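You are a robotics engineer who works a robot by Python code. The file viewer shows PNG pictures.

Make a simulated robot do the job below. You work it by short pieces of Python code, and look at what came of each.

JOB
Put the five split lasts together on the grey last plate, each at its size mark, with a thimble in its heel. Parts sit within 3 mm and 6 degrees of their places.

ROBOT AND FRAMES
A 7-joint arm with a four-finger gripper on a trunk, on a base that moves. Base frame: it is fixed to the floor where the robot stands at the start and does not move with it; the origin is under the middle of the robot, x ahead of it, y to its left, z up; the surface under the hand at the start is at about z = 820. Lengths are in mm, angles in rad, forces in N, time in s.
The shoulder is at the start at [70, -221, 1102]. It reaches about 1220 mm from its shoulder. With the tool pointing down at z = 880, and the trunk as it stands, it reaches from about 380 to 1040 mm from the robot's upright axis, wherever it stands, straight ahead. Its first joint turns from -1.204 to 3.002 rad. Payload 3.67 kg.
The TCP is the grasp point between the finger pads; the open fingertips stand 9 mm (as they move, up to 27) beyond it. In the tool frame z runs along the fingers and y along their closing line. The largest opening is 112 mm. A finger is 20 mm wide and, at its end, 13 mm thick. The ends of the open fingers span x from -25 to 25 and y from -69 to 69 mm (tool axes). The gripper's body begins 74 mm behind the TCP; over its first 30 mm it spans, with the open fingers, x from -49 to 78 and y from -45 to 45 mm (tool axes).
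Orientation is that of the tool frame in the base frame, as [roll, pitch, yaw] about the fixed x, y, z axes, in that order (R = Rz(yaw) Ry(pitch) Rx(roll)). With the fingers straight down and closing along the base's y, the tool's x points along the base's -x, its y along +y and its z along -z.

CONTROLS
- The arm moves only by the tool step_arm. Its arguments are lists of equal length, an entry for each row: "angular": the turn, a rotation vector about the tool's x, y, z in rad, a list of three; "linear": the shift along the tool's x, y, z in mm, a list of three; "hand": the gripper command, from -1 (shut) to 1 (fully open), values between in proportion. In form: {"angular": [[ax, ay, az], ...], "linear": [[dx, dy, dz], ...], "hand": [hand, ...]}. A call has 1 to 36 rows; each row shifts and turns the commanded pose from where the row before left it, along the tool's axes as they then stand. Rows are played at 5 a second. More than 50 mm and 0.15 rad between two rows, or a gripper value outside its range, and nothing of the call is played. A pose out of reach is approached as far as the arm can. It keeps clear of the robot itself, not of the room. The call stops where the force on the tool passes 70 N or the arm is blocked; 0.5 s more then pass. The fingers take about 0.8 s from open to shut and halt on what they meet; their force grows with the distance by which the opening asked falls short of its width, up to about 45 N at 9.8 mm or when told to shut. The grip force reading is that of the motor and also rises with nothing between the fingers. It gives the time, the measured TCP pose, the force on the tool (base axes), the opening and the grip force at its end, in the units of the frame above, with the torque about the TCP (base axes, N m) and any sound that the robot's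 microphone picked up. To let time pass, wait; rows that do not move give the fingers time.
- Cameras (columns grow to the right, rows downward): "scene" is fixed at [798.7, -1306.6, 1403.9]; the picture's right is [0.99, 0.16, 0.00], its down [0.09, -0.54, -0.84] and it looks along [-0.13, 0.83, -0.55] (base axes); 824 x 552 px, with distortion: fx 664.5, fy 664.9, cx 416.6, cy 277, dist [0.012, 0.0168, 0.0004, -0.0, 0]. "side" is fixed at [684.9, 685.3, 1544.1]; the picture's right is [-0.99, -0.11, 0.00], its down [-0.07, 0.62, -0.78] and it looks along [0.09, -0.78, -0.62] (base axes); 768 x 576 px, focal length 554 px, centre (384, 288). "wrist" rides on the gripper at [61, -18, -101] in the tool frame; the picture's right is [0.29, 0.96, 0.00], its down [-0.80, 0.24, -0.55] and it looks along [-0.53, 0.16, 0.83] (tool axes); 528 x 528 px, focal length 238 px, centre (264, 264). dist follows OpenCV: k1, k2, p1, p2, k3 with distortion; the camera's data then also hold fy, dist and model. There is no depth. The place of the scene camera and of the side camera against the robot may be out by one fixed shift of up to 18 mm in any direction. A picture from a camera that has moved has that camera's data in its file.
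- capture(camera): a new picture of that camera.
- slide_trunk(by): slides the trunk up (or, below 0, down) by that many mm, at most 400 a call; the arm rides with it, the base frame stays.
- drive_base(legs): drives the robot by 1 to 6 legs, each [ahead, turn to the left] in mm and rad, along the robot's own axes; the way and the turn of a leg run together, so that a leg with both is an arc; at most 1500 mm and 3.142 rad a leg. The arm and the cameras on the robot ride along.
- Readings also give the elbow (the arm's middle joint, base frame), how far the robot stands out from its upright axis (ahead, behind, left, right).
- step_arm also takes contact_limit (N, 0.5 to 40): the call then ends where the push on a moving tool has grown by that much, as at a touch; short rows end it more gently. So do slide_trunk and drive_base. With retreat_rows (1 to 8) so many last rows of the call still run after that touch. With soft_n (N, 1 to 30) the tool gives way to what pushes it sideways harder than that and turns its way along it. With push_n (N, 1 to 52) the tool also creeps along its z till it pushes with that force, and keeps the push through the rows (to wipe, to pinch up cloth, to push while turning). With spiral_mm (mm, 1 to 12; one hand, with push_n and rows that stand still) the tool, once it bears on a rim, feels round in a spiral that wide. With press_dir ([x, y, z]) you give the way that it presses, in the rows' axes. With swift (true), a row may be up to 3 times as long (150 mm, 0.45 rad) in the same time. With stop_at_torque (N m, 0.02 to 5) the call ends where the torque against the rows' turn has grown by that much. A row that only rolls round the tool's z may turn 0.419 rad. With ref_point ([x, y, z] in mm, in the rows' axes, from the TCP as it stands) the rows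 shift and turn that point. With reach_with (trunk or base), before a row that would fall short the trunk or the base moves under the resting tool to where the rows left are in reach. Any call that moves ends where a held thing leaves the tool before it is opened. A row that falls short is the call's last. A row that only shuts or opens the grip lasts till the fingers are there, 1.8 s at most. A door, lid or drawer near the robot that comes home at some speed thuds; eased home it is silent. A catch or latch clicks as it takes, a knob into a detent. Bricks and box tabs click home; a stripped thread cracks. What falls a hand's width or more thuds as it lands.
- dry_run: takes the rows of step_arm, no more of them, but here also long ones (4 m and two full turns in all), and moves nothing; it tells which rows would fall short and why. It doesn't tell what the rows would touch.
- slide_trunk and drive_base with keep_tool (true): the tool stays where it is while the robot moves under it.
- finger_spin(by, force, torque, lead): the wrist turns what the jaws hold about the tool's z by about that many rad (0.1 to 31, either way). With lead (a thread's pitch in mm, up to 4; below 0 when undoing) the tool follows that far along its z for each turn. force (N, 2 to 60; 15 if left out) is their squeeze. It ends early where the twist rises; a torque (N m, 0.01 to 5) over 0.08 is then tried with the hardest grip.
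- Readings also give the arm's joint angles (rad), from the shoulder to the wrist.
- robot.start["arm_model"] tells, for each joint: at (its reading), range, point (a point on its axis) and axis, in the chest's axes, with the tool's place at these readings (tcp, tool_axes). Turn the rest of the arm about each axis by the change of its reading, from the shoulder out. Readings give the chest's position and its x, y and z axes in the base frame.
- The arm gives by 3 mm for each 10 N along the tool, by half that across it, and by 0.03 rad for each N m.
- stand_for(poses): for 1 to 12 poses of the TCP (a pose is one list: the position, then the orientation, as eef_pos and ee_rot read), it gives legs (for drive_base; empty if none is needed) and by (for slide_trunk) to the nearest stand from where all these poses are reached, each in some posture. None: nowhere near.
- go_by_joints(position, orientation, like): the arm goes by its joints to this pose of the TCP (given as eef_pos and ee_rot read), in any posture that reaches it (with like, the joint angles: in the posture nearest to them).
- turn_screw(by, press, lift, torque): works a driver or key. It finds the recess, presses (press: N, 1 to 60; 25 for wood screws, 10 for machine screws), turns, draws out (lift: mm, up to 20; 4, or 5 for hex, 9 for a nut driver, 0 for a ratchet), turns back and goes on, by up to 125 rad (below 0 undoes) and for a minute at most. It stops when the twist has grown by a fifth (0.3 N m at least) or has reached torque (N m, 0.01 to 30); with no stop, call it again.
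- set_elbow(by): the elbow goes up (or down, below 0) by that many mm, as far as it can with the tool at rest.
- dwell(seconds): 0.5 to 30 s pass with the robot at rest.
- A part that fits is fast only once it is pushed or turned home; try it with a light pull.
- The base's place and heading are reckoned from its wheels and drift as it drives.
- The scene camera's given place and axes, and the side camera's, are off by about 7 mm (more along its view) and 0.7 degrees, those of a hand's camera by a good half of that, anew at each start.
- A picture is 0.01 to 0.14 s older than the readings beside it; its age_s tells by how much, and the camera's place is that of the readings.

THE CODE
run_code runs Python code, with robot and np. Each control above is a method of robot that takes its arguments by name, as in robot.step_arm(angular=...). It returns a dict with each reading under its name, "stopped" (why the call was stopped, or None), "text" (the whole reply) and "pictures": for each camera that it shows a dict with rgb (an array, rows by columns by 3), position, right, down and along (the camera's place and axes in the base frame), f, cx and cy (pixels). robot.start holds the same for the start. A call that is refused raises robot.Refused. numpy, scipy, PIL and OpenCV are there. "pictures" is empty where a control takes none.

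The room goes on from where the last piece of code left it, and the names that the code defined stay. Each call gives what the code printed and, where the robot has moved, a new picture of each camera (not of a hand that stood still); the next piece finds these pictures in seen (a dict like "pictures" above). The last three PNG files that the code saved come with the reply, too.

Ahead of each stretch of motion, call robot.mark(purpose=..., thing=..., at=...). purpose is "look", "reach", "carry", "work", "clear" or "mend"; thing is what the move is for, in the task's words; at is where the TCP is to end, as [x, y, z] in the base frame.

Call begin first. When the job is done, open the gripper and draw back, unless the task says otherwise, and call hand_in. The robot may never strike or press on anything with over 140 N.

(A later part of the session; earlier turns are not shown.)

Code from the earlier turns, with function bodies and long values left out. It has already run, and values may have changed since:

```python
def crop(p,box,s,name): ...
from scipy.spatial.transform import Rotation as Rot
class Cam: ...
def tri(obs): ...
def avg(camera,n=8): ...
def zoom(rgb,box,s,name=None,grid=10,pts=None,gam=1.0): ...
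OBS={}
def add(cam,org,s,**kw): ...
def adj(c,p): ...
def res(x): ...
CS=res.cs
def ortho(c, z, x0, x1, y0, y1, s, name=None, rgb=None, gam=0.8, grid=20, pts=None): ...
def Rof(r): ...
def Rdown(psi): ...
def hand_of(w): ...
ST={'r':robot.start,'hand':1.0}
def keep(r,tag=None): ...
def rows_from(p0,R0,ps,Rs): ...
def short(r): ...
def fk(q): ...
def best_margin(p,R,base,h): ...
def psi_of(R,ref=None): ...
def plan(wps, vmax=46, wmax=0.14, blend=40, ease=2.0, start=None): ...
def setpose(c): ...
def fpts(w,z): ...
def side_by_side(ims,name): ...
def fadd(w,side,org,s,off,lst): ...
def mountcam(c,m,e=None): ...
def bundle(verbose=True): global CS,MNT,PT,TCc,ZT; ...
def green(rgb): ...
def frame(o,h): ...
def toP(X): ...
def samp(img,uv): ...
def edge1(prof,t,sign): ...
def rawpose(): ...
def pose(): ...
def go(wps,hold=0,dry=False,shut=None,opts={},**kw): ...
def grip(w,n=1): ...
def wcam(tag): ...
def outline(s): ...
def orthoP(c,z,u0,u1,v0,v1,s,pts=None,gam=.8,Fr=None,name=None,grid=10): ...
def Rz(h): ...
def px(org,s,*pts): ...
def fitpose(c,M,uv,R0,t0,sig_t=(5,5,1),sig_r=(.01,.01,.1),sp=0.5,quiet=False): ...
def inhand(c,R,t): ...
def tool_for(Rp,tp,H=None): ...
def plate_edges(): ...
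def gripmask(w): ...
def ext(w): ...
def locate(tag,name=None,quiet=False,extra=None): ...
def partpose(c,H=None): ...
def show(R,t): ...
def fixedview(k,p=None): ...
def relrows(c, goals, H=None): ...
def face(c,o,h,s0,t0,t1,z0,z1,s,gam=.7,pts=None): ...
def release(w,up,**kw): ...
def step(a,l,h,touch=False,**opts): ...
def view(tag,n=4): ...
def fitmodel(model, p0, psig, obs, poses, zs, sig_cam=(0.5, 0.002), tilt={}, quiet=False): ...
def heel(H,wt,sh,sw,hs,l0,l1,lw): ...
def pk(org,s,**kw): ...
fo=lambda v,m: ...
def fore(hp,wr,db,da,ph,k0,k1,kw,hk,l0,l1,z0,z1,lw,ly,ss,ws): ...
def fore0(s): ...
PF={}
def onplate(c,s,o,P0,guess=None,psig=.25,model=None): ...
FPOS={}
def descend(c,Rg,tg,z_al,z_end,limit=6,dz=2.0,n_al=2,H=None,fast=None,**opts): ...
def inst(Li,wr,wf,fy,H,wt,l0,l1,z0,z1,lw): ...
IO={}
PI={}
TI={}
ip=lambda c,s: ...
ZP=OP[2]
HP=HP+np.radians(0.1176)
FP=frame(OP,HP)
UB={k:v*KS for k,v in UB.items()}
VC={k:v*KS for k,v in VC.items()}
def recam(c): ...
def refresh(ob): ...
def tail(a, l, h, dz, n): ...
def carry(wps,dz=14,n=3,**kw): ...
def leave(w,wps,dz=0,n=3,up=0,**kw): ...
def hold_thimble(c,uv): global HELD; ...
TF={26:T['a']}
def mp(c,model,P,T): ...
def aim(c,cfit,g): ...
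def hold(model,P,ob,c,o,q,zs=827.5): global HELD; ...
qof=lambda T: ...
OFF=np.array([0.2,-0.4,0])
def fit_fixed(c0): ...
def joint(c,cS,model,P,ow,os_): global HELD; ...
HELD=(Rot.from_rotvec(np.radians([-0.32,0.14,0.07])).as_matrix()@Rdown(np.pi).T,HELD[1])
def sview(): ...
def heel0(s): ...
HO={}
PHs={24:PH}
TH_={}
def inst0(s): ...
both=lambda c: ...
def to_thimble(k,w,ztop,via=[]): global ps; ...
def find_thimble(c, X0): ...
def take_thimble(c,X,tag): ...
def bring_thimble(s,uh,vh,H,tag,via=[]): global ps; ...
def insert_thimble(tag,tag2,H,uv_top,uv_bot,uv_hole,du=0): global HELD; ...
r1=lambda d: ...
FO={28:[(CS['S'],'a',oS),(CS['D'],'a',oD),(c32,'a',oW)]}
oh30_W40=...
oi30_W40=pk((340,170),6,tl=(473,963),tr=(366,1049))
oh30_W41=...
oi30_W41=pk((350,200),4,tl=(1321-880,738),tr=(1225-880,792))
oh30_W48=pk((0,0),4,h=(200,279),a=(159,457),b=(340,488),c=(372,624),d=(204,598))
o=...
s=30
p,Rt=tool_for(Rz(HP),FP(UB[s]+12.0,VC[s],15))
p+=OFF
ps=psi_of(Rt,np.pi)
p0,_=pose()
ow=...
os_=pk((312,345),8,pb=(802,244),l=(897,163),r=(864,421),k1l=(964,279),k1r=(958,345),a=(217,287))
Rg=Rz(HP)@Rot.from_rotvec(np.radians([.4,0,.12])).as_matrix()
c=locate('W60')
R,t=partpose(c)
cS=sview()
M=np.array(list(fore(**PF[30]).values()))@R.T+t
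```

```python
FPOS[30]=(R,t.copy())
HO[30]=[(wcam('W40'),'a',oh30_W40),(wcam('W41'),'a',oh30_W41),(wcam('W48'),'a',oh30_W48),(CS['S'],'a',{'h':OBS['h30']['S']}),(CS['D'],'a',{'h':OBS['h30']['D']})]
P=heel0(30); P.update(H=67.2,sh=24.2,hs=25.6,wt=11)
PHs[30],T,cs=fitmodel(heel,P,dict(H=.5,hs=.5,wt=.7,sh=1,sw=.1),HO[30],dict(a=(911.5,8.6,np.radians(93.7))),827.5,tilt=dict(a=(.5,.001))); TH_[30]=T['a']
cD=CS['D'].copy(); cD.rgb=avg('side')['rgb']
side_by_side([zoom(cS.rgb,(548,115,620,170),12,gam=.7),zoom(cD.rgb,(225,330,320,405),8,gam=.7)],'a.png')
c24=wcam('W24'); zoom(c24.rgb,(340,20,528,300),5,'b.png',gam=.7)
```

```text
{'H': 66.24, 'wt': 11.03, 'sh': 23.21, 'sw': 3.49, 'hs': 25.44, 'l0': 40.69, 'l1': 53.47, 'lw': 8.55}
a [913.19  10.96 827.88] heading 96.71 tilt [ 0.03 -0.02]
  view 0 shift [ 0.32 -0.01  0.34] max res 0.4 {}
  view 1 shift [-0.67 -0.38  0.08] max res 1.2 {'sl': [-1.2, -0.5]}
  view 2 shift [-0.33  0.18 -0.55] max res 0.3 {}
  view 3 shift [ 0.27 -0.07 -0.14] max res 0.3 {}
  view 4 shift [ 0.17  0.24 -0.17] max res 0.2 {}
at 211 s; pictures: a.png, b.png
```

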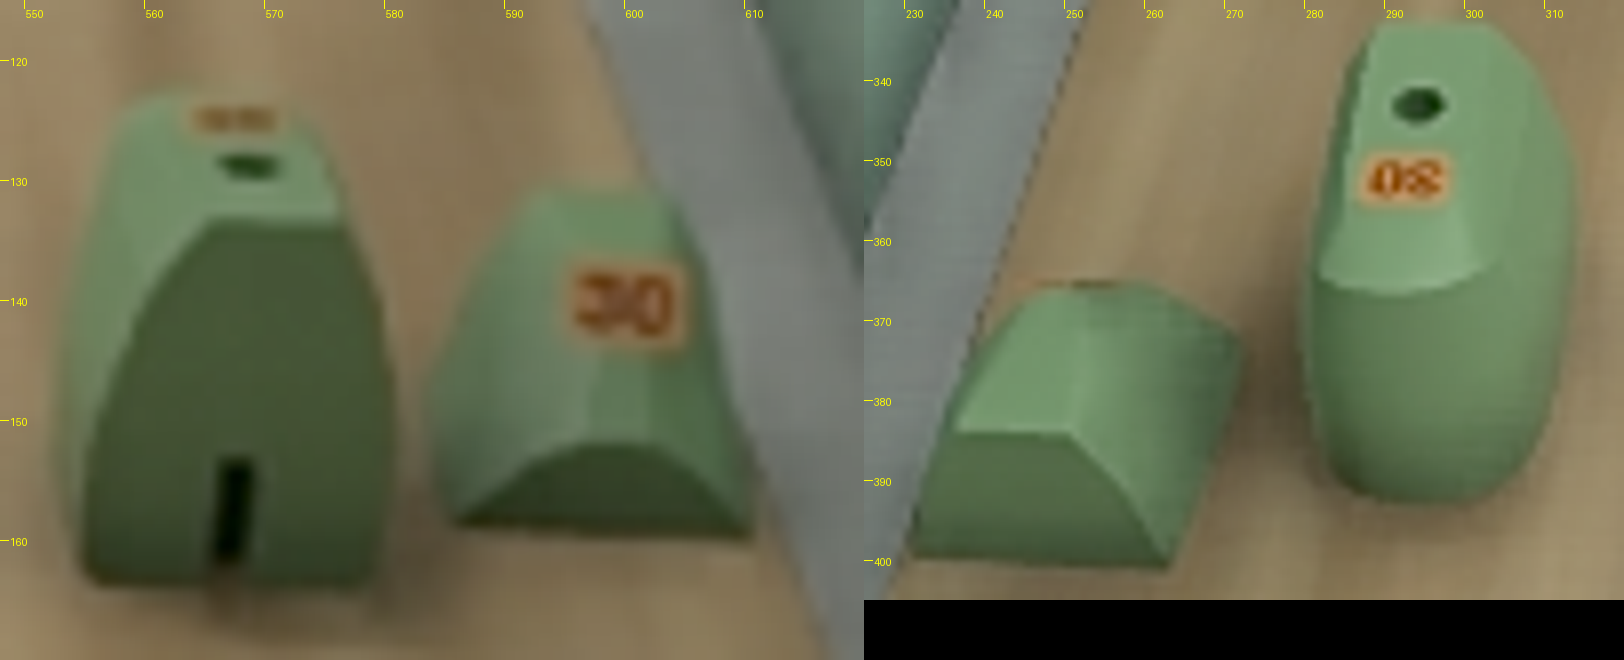

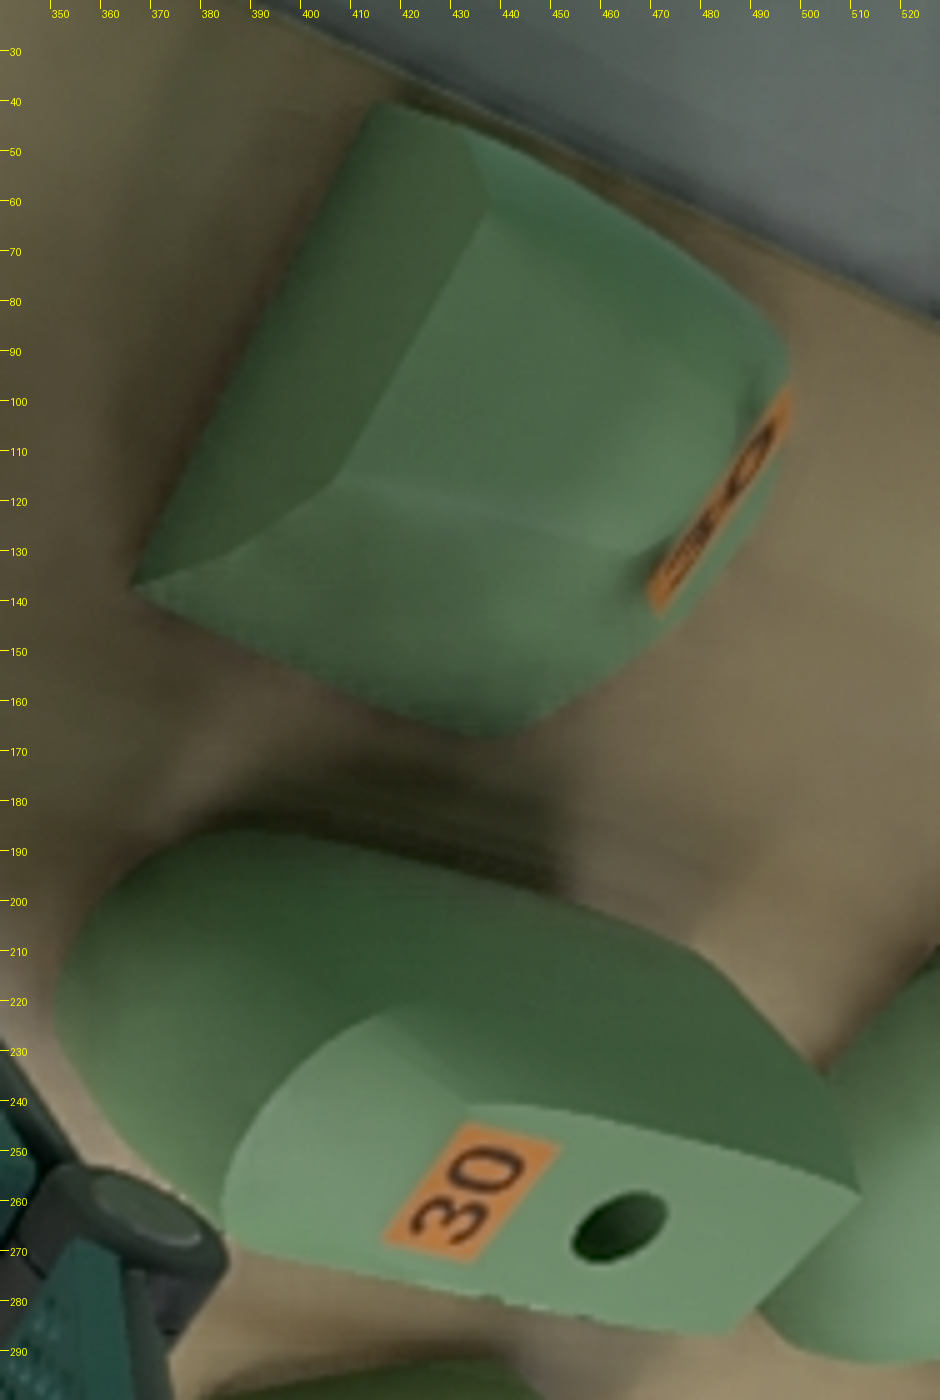

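```python
oh30_W41.pop('sl',None)
HO[30]=[(wcam('W40'),'a',oh30_W40),(wcam('W41'),'a',oh30_W41),(wcam('W48'),'a',oh30_W48),(CS['S'],'a',{'h':OBS['h30']['S'],**pk((548,115),12,l=(210,219),r=(343,225),ul=(219,460),ur=(255,460))}),(CS['D'],'a',{'h':OBS['h30']['D']}),
  (c24,'a',pk((340,20),5,h=(619,1227),r=(860,1195),l=(725,1336),a=(562,1146),b=(471,1263),c=(383,1240),d=(466,1121)))]
PHs[30],T,cs=fitmodel(heel,P,dict(H=.5,hs=.5,wt=.7,sh=1,sw=.1),HO[30],dict(a=qof(TH_[30])),827.5,tilt=dict(a=(.5,.001))); TH_[30]=T['a']
IO[30]=[(CS['S'],'a',pk((548,115),12,fl=(452,524),fr=(755,543),c=(570,262),d=(688,263),a=(690,348),b=(567,343))),(CS['D'],'a',pk((225,330),8,rr=(45,556),rl=(307,571),tr=(91,431),tl=(209,434))),
  (c24,'a',pk((340,20),5,rl=(130,586),rr=(378,100),tl=(342,477),tr=(491,207))),(wcam('W40'),'a',oi30_W40),(wcam('W41'),'a',oi30_W41)]
P=inst0(30); P.update(Li=62.9,wr=25.8,wf=25.7,fy=1,H=39.7,wt=11.2,l0=49,l1=37.5,z0=30,z1=40.5,lw=10.2)
PI[30],T,cs=fitmodel(inst,P,dict(Li=1,wr=.5,wf=.5,fy=.5,H=.7,wt=.5,lw=.3),IO[30],dict(a=(972,108,np.radians(90))),827.5,tilt=dict(a=(.5,.001))); TI[30]=T['a']
R,t=TH_[30]; Mi=np.array(list(inst(**PI[30]).values()))@TI[30][0].T+TI[30][1]
print(dict(zip(inst(**PI[30]),np.round((Mi-t)@R,1).tolist())))
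print('instep side in heel frame',[((c24.onz(np.array(u)/5+[340,20],827.5)-t)@R).round(1) for u in [(250,650),(380,710),(440,732),(490,738),(530,725)]])
```

```text
{'H': 66.58, 'wt': 11.04, 'sh': 23.58, 'sw': 3.49, 'hs': 25.27, 'l0': 40.41, 'l1': 53.17, 'lw': 8.52}
a [913.24  10.86 827.65] heading 96.68 tilt [ 0.03 -0.03]
  view 0 shift [0.41 0.07 0.18] max res 0.6 {}
  view 1 shift [-0.61 -0.27  0.  ] max res 0.7 {}
  view 2 shift [-0.   -0.09 -0.73] max res 0.3 {}
  view 3 shift [ 0.3  -0.07 -0.15] max res 0.5 {}
  view 4 shift [ 0.2   0.16 -0.09] max res 0.2 {}
  view 5 shift [-0.55  0.19  0.44] max res 0.6 {}
{'Li': 62.76, 'wr': 26.41, 'wf': 25.9, 'fy': 1.03, 'H': 39.15, 'wt': 11.28, 'l0': 49.74, 'l1': 37.34, 'z0': 29.96, 'z1': 40.37, 'lw': 10.25}
a [977.81 107.47 827.87] heading 92.35 tilt [-0.01  0.  ]
  view 0 shift [-0.04 -0.02 -0.07] max res 0.3 {}
  view 1 shift [ 0.5   0.18 -0.01] max res 0.8 {}
  view 2 shift [-0.52 -0.   -0.11] max res 0.7 {}
  view 3 shift [ 0.27 -0.02  0.14] max res 0.1 {}
  view 4 shift [-0.21 -0.13 -0.27] max res 0.6 {}
{'rr': [86.4, -101.7, 0.2], 'rl': [90.4, -49.0, 0.2], 'fr': [24.0, -95.4, 0.3], 'fl': [27.9, -43.8, 0.2], 'tr': [87.6, -86.6, 39.4], 'tl': [89.3, -64.1, 39.3], 'a': [38.1, -81.8, 30.2], 'b': [39.6, -61.4, 30.2], 'c': [52.0, -62.3, 40.6], 'd': [50.5, -82.8, 40.6]}
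instep side in heel frame [array([ 69.7, -46.6,  -0.2]), array([ 46.9, -44. ,  -0.2]), array([ 36.5, -43.5,  -0.2]), array([ 28.7, -44.6,  -0.2]), array([ 24.1, -47.6,  -0.1])]
at 211 s; pictures: none, as the robot has not moved
```

```python
R,t=TH_[30]; g=t+R@[29,0.4,0]; ps=psi_of(R)+np.pi; p0,_=pose(); print(g,np.degrees(ps))
robot.mark(purpose='reach',thing='heel 30',at=[g[0],g[1],869])
r=leave(72,[(p0[0],p0[1],958,ST['psi'],72,25),(g[0]-5,g[1]-15,955,ps,60,20),(g[0],g[1],931,ps,60)],dz=8,n=2,vmax=48)
view('W61'); c=wcam('W61'); zoom(c.rgb,(110,120,330,330),6,'a.png',pts=np.vstack([mp(c,heel,PHs[30],TH_[30]),ip(c,30)]),gam=.7)
```

```text
[909.47  39.62 827.67] 276.68144980538415
25 rows; meas-cmd [1.   2.3  0.45] [-2.28 -3.47 -2.18] cmd [909.86  40.54 931.18] psi 276.63
t 218.1 pos [909.9, 42.1, 931.5] psi -83.42 z [ 3. -3.] F [-0.3, -0.2, -0.1] M [-0.01, -0.02, -0.02] w 60.7 gf 0.0 stop None
    joint angles: [2.471, -0.038, -0.017, 1.742, 0.054, -0.728, -1.414] | joints allow a turn about the tool's z of: [1.047, -2.443]
at 218 s; pictures: scene, wrist, side, a.png
```

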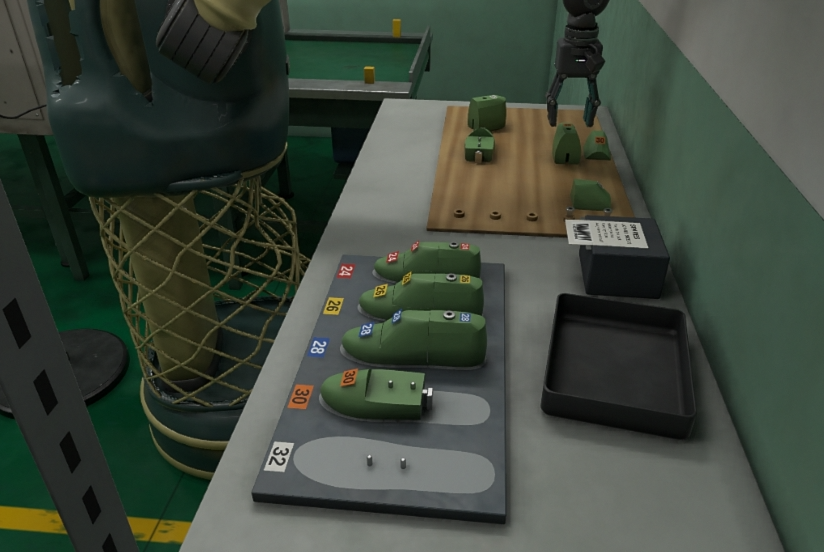

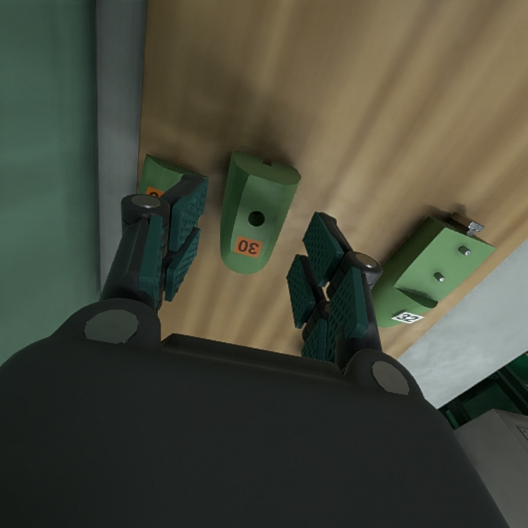

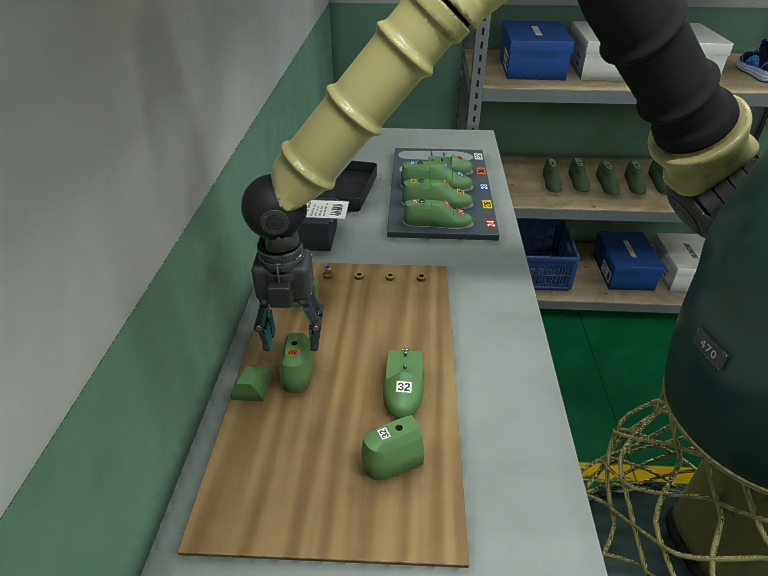

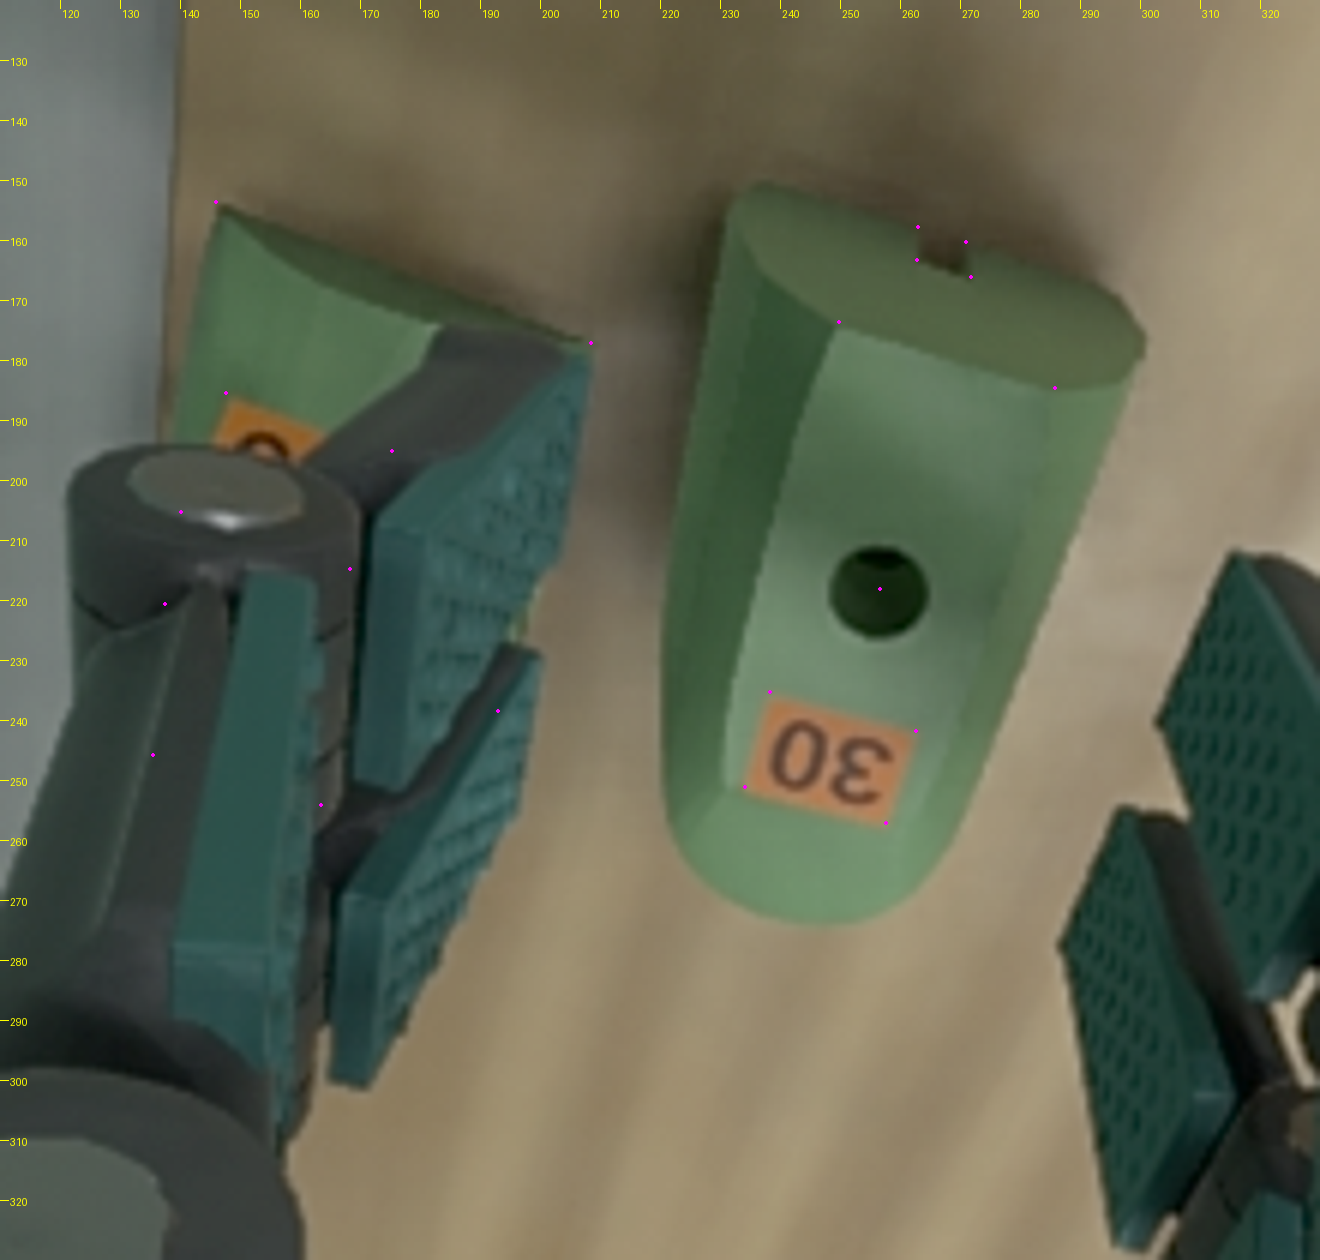

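```python
o=pk((110,120),6,sr=(918,231),sl=(969,247),ur=(917,262),ul=(970,279),r=(836,329),l=(1051,391),h=(878,592),a=(768,694),b=(916,731),c=(884,825),d=(742,790))
HO[30].append((c,'a',o)); IO[30].append((c,'a',pk((110,120),6,fr=(219,204),a=(227,397))))
PHs[30],T,cs=fitmodel(heel,PHs[30],dict(H=.5,hs=.5,wt=.7,sh=1,sw=.1),HO[30],dict(a=qof(TH_[30])),827.5,tilt=dict(a=(.5,.001))); TH_[30]=T['a']; cf=cs[-1]
R,t=TH_[30]; g=aim(c,cf,t+R@[29,0.4,0]); ps=psi_of(R)+np.pi
print('wall foot',[cf.onz(u,820).round(1) for u in ([97,20],[97,150],[99,280])])
r=go([(g[0],g[1],910,ps,60,5),(g[0],g[1],869,ps,59)],vmax=11,ease=1,shut=0,opts=dict(contact_limit=5))
view('W62'); c=wcam('W62'); zoom(c.rgb,(100,150,340,350),6,'a.png',pts=np.vstack([mp(c,heel,PHs[30],TH_[30]),ip(c,30)]),gam=.6)
```

```text
{'H': 66.35, 'wt': 11.03, 'sh': 23.27, 'sw': 3.44, 'hs': 25.21, 'l0': 40.32, 'l1': 53.12, 'lw': 8.54}
a [913.26  10.99 827.84] heading 96.71 tilt [ 0.06 -0.02]
  view 0 shift [0.44 0.14 0.15] max res 0.6 {}
  view 1 shift [-0.56 -0.14 -0.05] max res 0.5 {}
  view 2 shift [-0.02 -0.05 -0.68] max res 0.3 {}
  view 3 shift [ 0.34 -0.08 -0.17] max res 0.5 {}
  view 4 shift [ 0.22  0.19 -0.11] max res 0.2 {}
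  view 5 shift [-0.52  0.21  0.37] max res 0.7 {}
  view 6 shift [-0.06 -0.27  0.01] max res 0.6 {}
wall foot [array([1049.4,  -22. ,  820. ]), array([1046.4,   61.3,  820. ]), array([1038.9,  206.1,  820. ])]
8 rows; meas-cmd [1.53 2.06 0.69] [-1.88  2.28 -2.1 ] cmd [910.15  40.84 869.28] psi 276.66
t 222.0 pos [911.1, 42.7, 870.3] psi -83.42 z [-2. -2.] F [-0.1, 0.4, 0.3] M [0.0, 0.0, -0.02] w 52.2 gf 44.6 stop None
    joint angles: [2.382, -0.03, -0.01, 1.742, 0.044, -0.644, -1.407] | joints allow a turn about the tool's z of: [1.396, -2.443]
at 222 s; pictures: scene, wrist, side, a.png
```

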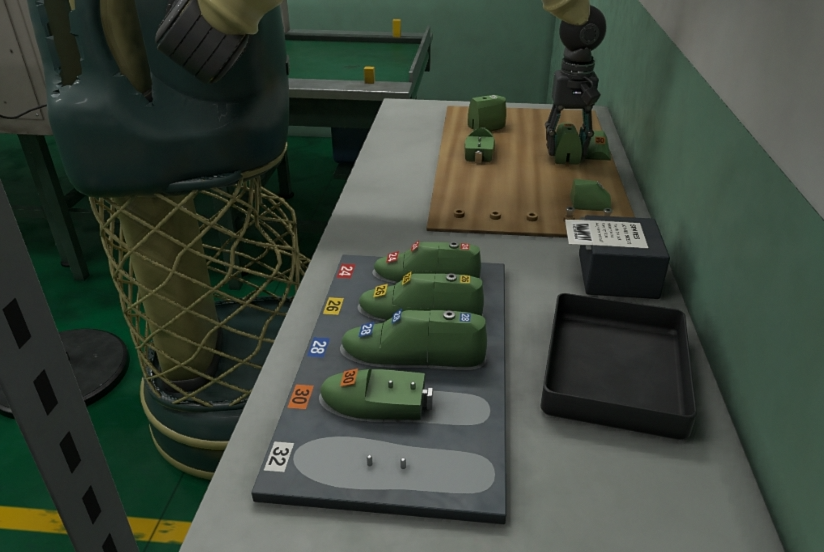

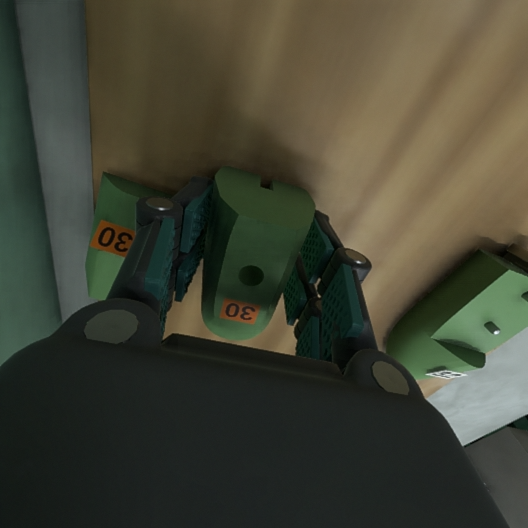

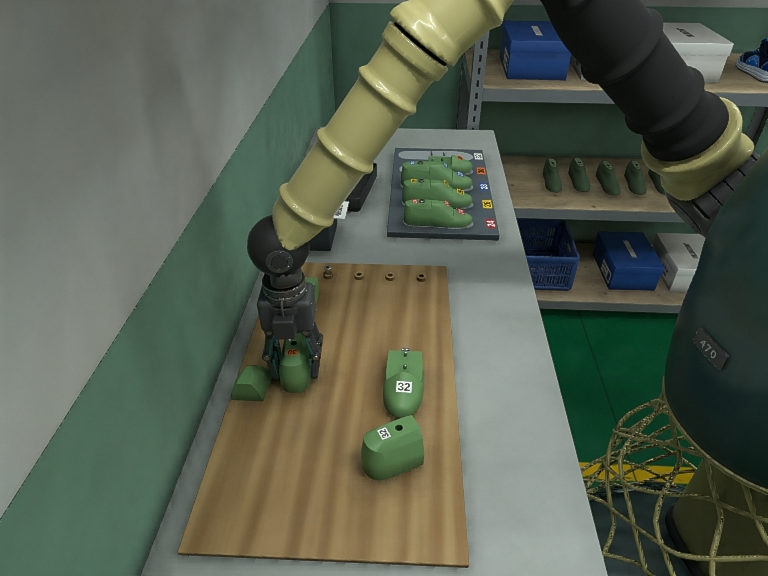

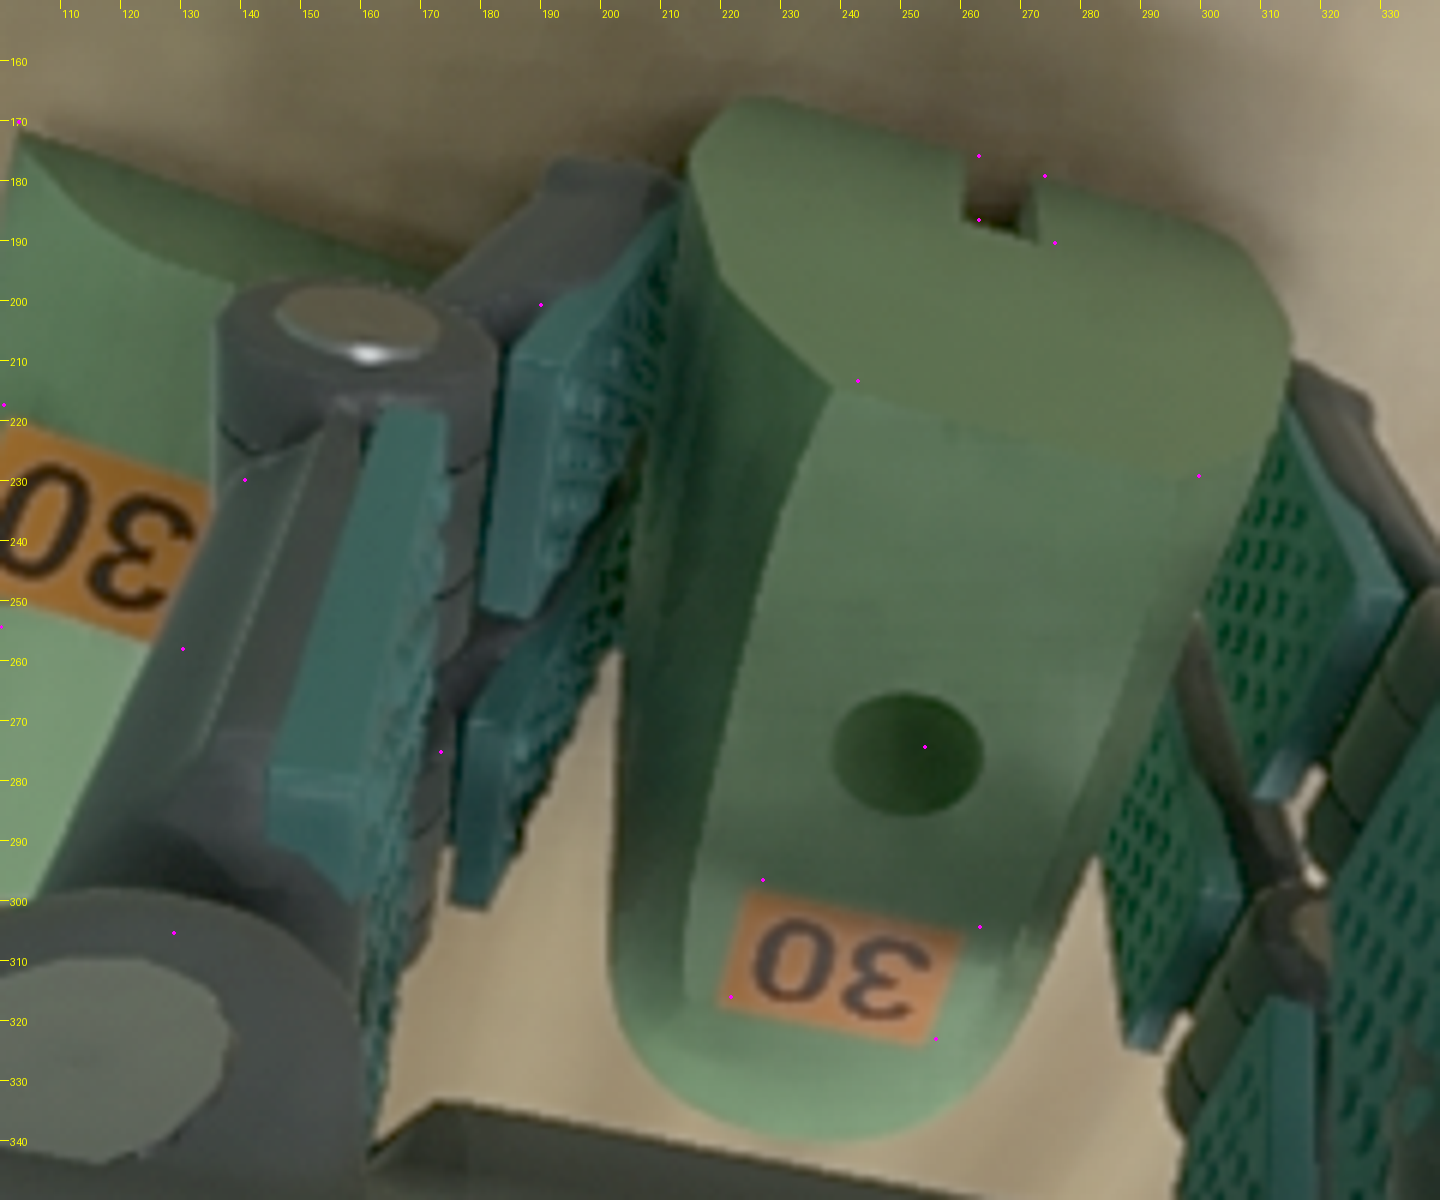

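```python
o=pk((100,150),6,sr=(964,155),sl=(1034,176),ur=(962,220),ul=(1039,244),r=(834,389),h=(908,754),a=(747,888),b=(965,932),c=(921,1047),d=(717,1005))
PHs[30]=hold(heel,PHs[30],HO[30],c,o,qof(TH_[30]))
s=30; uf,vf=toP(FPOS[s][1]); p,Rt=tool_for(Rz(HP),FP(uf+1.2,vf,26.8+7)); p+=OFF; ps=psi_of(Rt,np.pi); p0,_=pose(); print(p,np.degrees(ps))
robot.mark(purpose='carry',thing='heel 30',at=[p[0],p[1],p[2]-34])
r=carry([(p0[0]-.5,p0[1],p0[2]+16,ST['psi'],0,3),(p0[0]-5,p0[1],964,ST['psi'],0,30),(p[0]+1,p[1]+3,962,ps,0,20),(p[0],p[1],p[2],ps,0)],dz=10,n=3,vmax=46)
view('W63'); c=locate('W63'); R,t=partpose(c); show(R,t); cS=sview()
M=np.array(list(heel(**PHs[30]).values()))@R.T+t; Mf=np.array(list(fore(**PF[30]).values()))@FPOS[30][0].T+FP(uf,vf,0)
zoom(c.rgb,(205,75,335,245),8,'a.png',pts=c.proj(np.vstack([M,Mf])),gam=.7)
zoom(cS.rgb,(375,325,505,430),8,'b.png',pts=cS.proj(np.vstack([M,Mf])),gam=.7)
```

```text
{'H': 66.3, 'wt': 11.0, 'sh': 23.2, 'sw': 3.5, 'hs': 25.2, 'l0': 40.3, 'l1': 53.1, 'lw': 8.5}
held [30.95 -0.11 40.94] [ 0.15  0.15 -0.42] z 828.6 res 0.4
[ 757.7  -744.61  909.98] 182.80105100547271
25 rows; meas-cmd [ 1.72 -2.43 -0.82] [ 0.97 -0.92  3.24] cmd [ 759.08 -746.55  909.33] psi 182.88
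t 228.3 pos [759.1, -747.1, 909.6] psi -176.99 z [2. 1.] F [0.5, 0.1, -2.0] M [0.0, 0.02, -0.03] w 52.2 gf 44.8 stop None
    joint angles: [2.613, 0.646, -1.038, 1.543, 0.237, -0.815, -1.061] | joints allow a turn about the tool's z of: [4.538, -2.269]
locate W63 n 37 shift [ 1.07  0.17 -1.14] rot [-2.24 -1.24  0.7 ] mad 0.10
part at plate uv [ 35.9  -96.53] z 31.87 rot deg [-0.25  0.05  0.17]
at 228 s; pictures: scene, wrist, side, a.png, b.png
```

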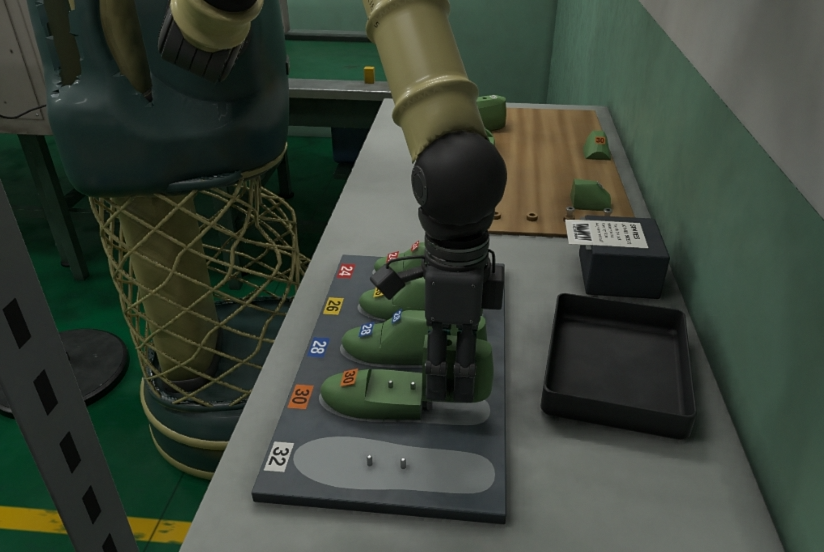

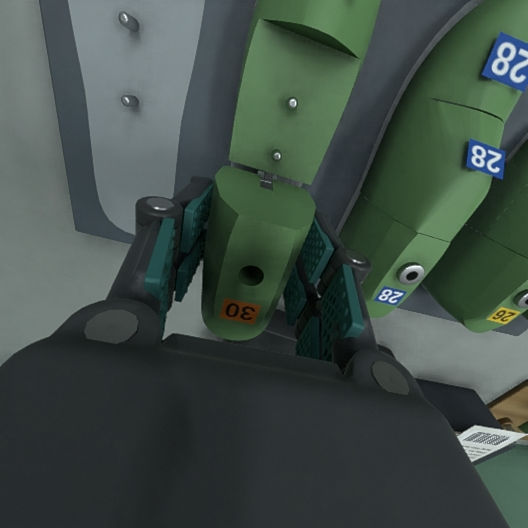

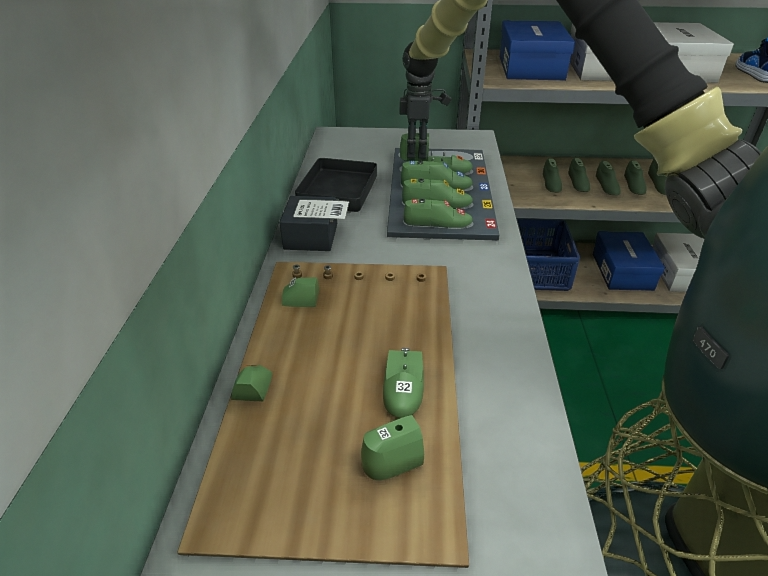

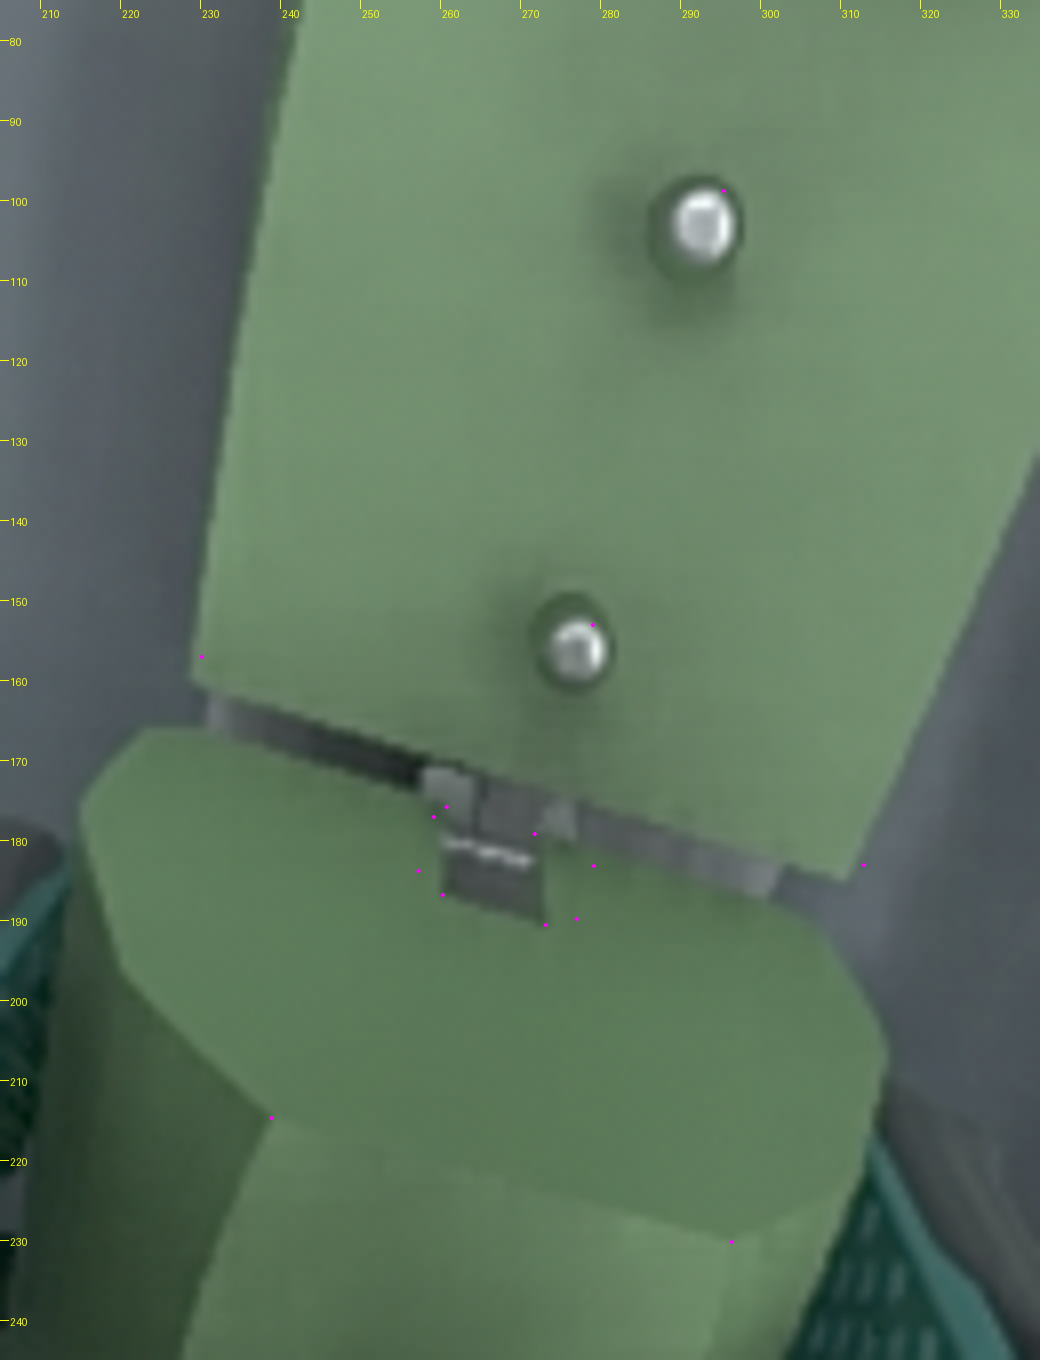

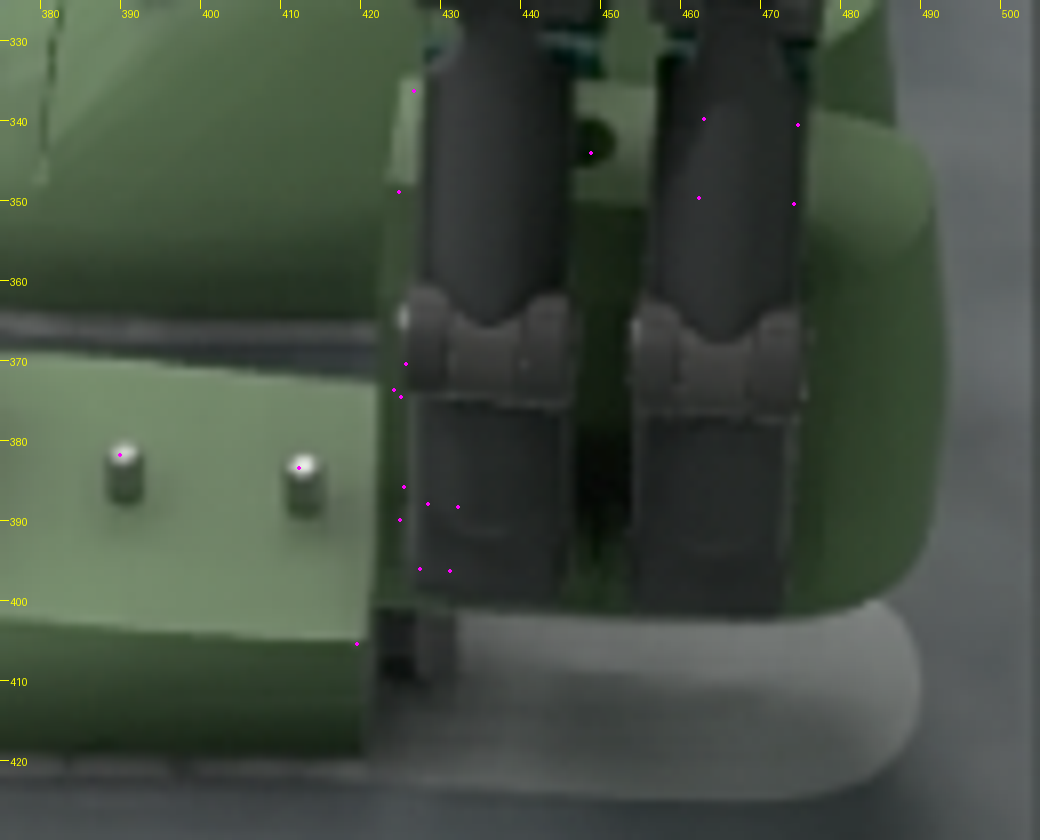

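```python
o=pk((205,75),8,r=(190,681),l=(847,881),pb=(578,651),pa=(705,225))
for cc in (c,wcam('W63')):
    Rg,tg=onplate(cc,30,o,PF[30],psig=.15); R,t=partpose(cc); print('heel rel. forepart',Rg.T@(t-tg),np.degrees(Rot.from_matrix(Rg.T@R).as_rotvec()))
```

```text
{'hp': 26.82, 'wr': 26.45, 'db': 11.23, 'da': 37.15, 'ph': 7.65, 'k0': 7.0, 'k1': 11.42, 'kw': 6.69, 'hk': 23.05, 'l0': 93.98, 'l1': 76.52, 'z0': 32.93, 'z1': 39.04, 'lw': 12.23, 'ly': -0.06, 'ss': 62.0, 'ws': 27.01}
p [ 727.38 -746.41  835.12] heading 3.24 tilt [0. 0.]
  view 0 shift [-0.  0.  0.] max res 0.3 {}
part at plate uv [ 33.74 -94.18] z -0.05 rot deg [-0.    0.    0.02]
heel rel. forepart [ 2.15 -2.35 31.92] [-0.24  0.05  0.15]
{'hp': 26.85, 'wr': 26.54, 'db': 11.21, 'da': 37.23, 'ph': 7.65, 'k0': 7.0, 'k1': 11.42, 'kw': 6.69, 'hk': 23.05, 'l0': 93.98, 'l1': 76.52, 'z0': 32.93, 'z1': 39.04, 'lw': 12.23, 'ly': -0.06, 'ss': 62.0, 'ws': 27.01}
p [ 726.38 -746.36  835.17] heading 3.22 tilt [0. 0.]
  view 0 shift [-0.  0. -0.] max res 0.1 {}
part at plate uv [ 32.74 -94.07] z 0.01 rot deg [-0.    0.    0.01]
heel rel. forepart [ 2.03 -2.46 33.03] [-0.11  0.11  0.12]
at 228 s; pictures: none, as the robot has not moved
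```

```python
c=wcam('W63'); Rg=Rz(psi_of(Rg)); tg=np.array([tg[0],tg[1],ZP])
r=descend(c,Rg,tg+Rg@[0.75,0,0],26.8+3.5,-3.5,n_al=3,fast=(19,3,4))
view('W64'); c=wcam('W64'); cS=sview()
side_by_side([zoom(c.rgb,(190,90,350,300),4,gam=.7),zoom(cS.rgb,(380,335,500,435),8,gam=.7)],'a.png')
```

```text
correction [-1.42  2.38 -2.74] [ 0.12 -0.11 -0.12]
17 rows; meas-cmd [ 1.08 -2.   28.69] [0.09 3.03 4.02] cmd [ 758.65 -746.32  901.54] psi 182.91
t 230.5 pos [759.2, -745.6, 901.4] psi -176.99 z [-0.  3.] F [-0.4, 0.6, 0.5] M [0.02, 0.1, -0.02] w 52.2 gf 44.9 stop stopped in row 9: the force on the tool changed by as much as was asked; the commanded pose now lies on the row's line, as far along as the tool got
    joint angles: [2.609, 0.649, -1.035, 1.553, 0.236, -0.801, -1.061] | joints allow a turn about the tool's z of: [4.712, -2.269] | stopped in row 9: the force on the tool changed by as much as was asked; the commanded pose now lies on the row's line, as far along as the tool got
height over seat by readings 25.4
at 231 s; pictures: scene, wrist, side, a.png
```

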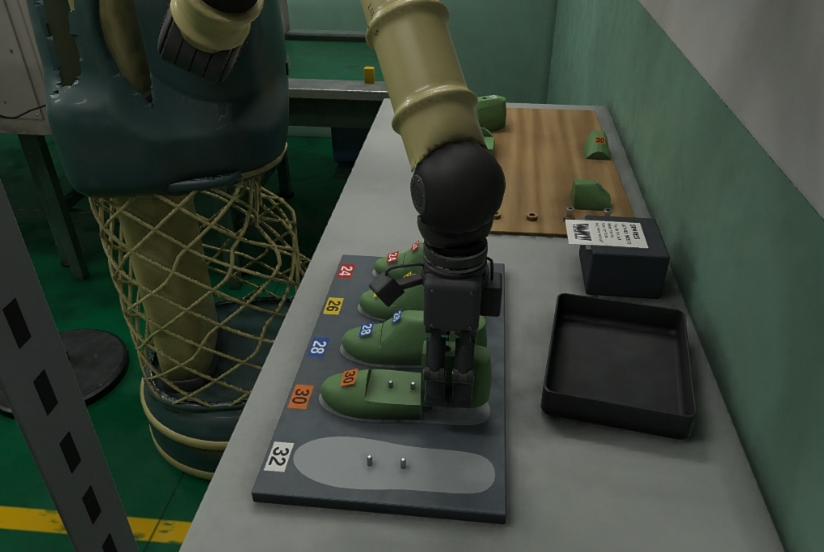

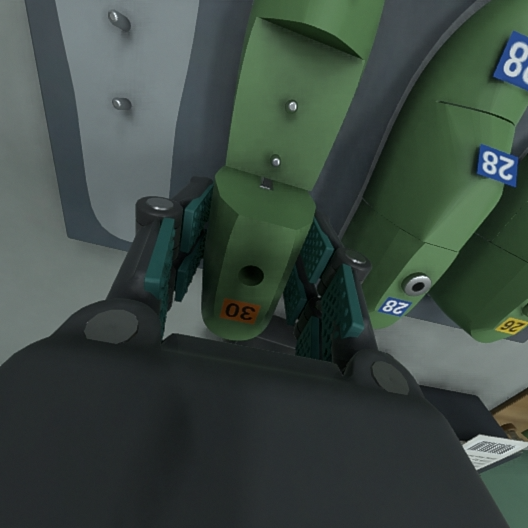

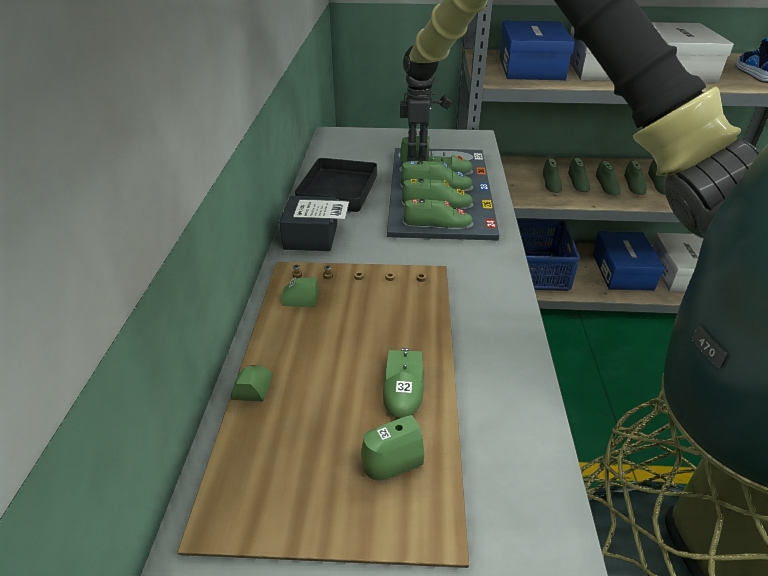

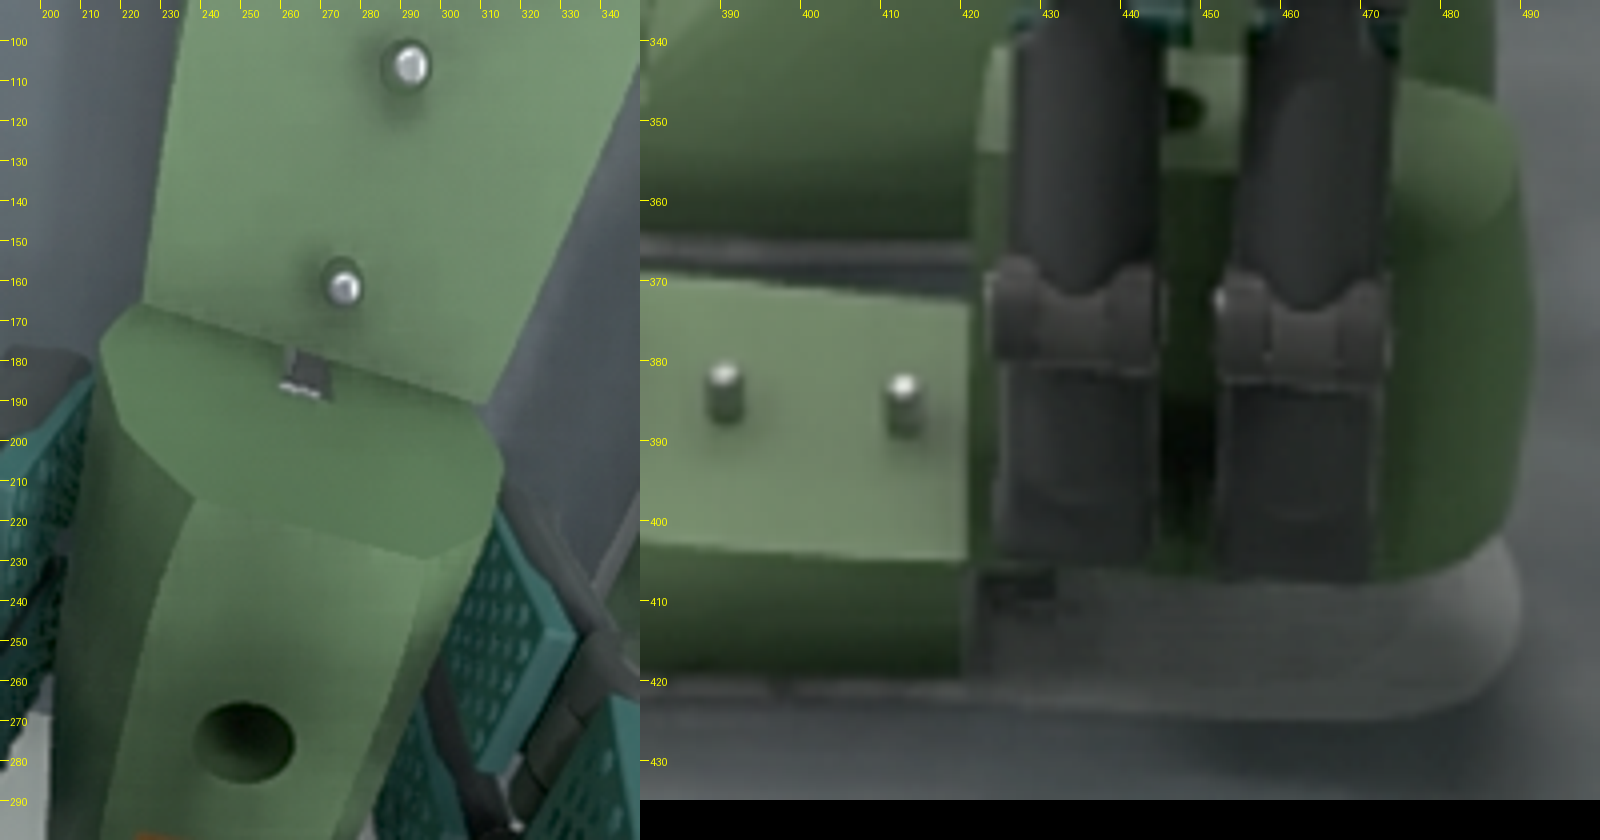

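```python
zoom(c.rgb,(215,90,320,205),11,'a.png',gam=.7,pts=mp(c,heel,PHs[30],partpose(c)))
```

```text
at 231 s; pictures: a.png
```

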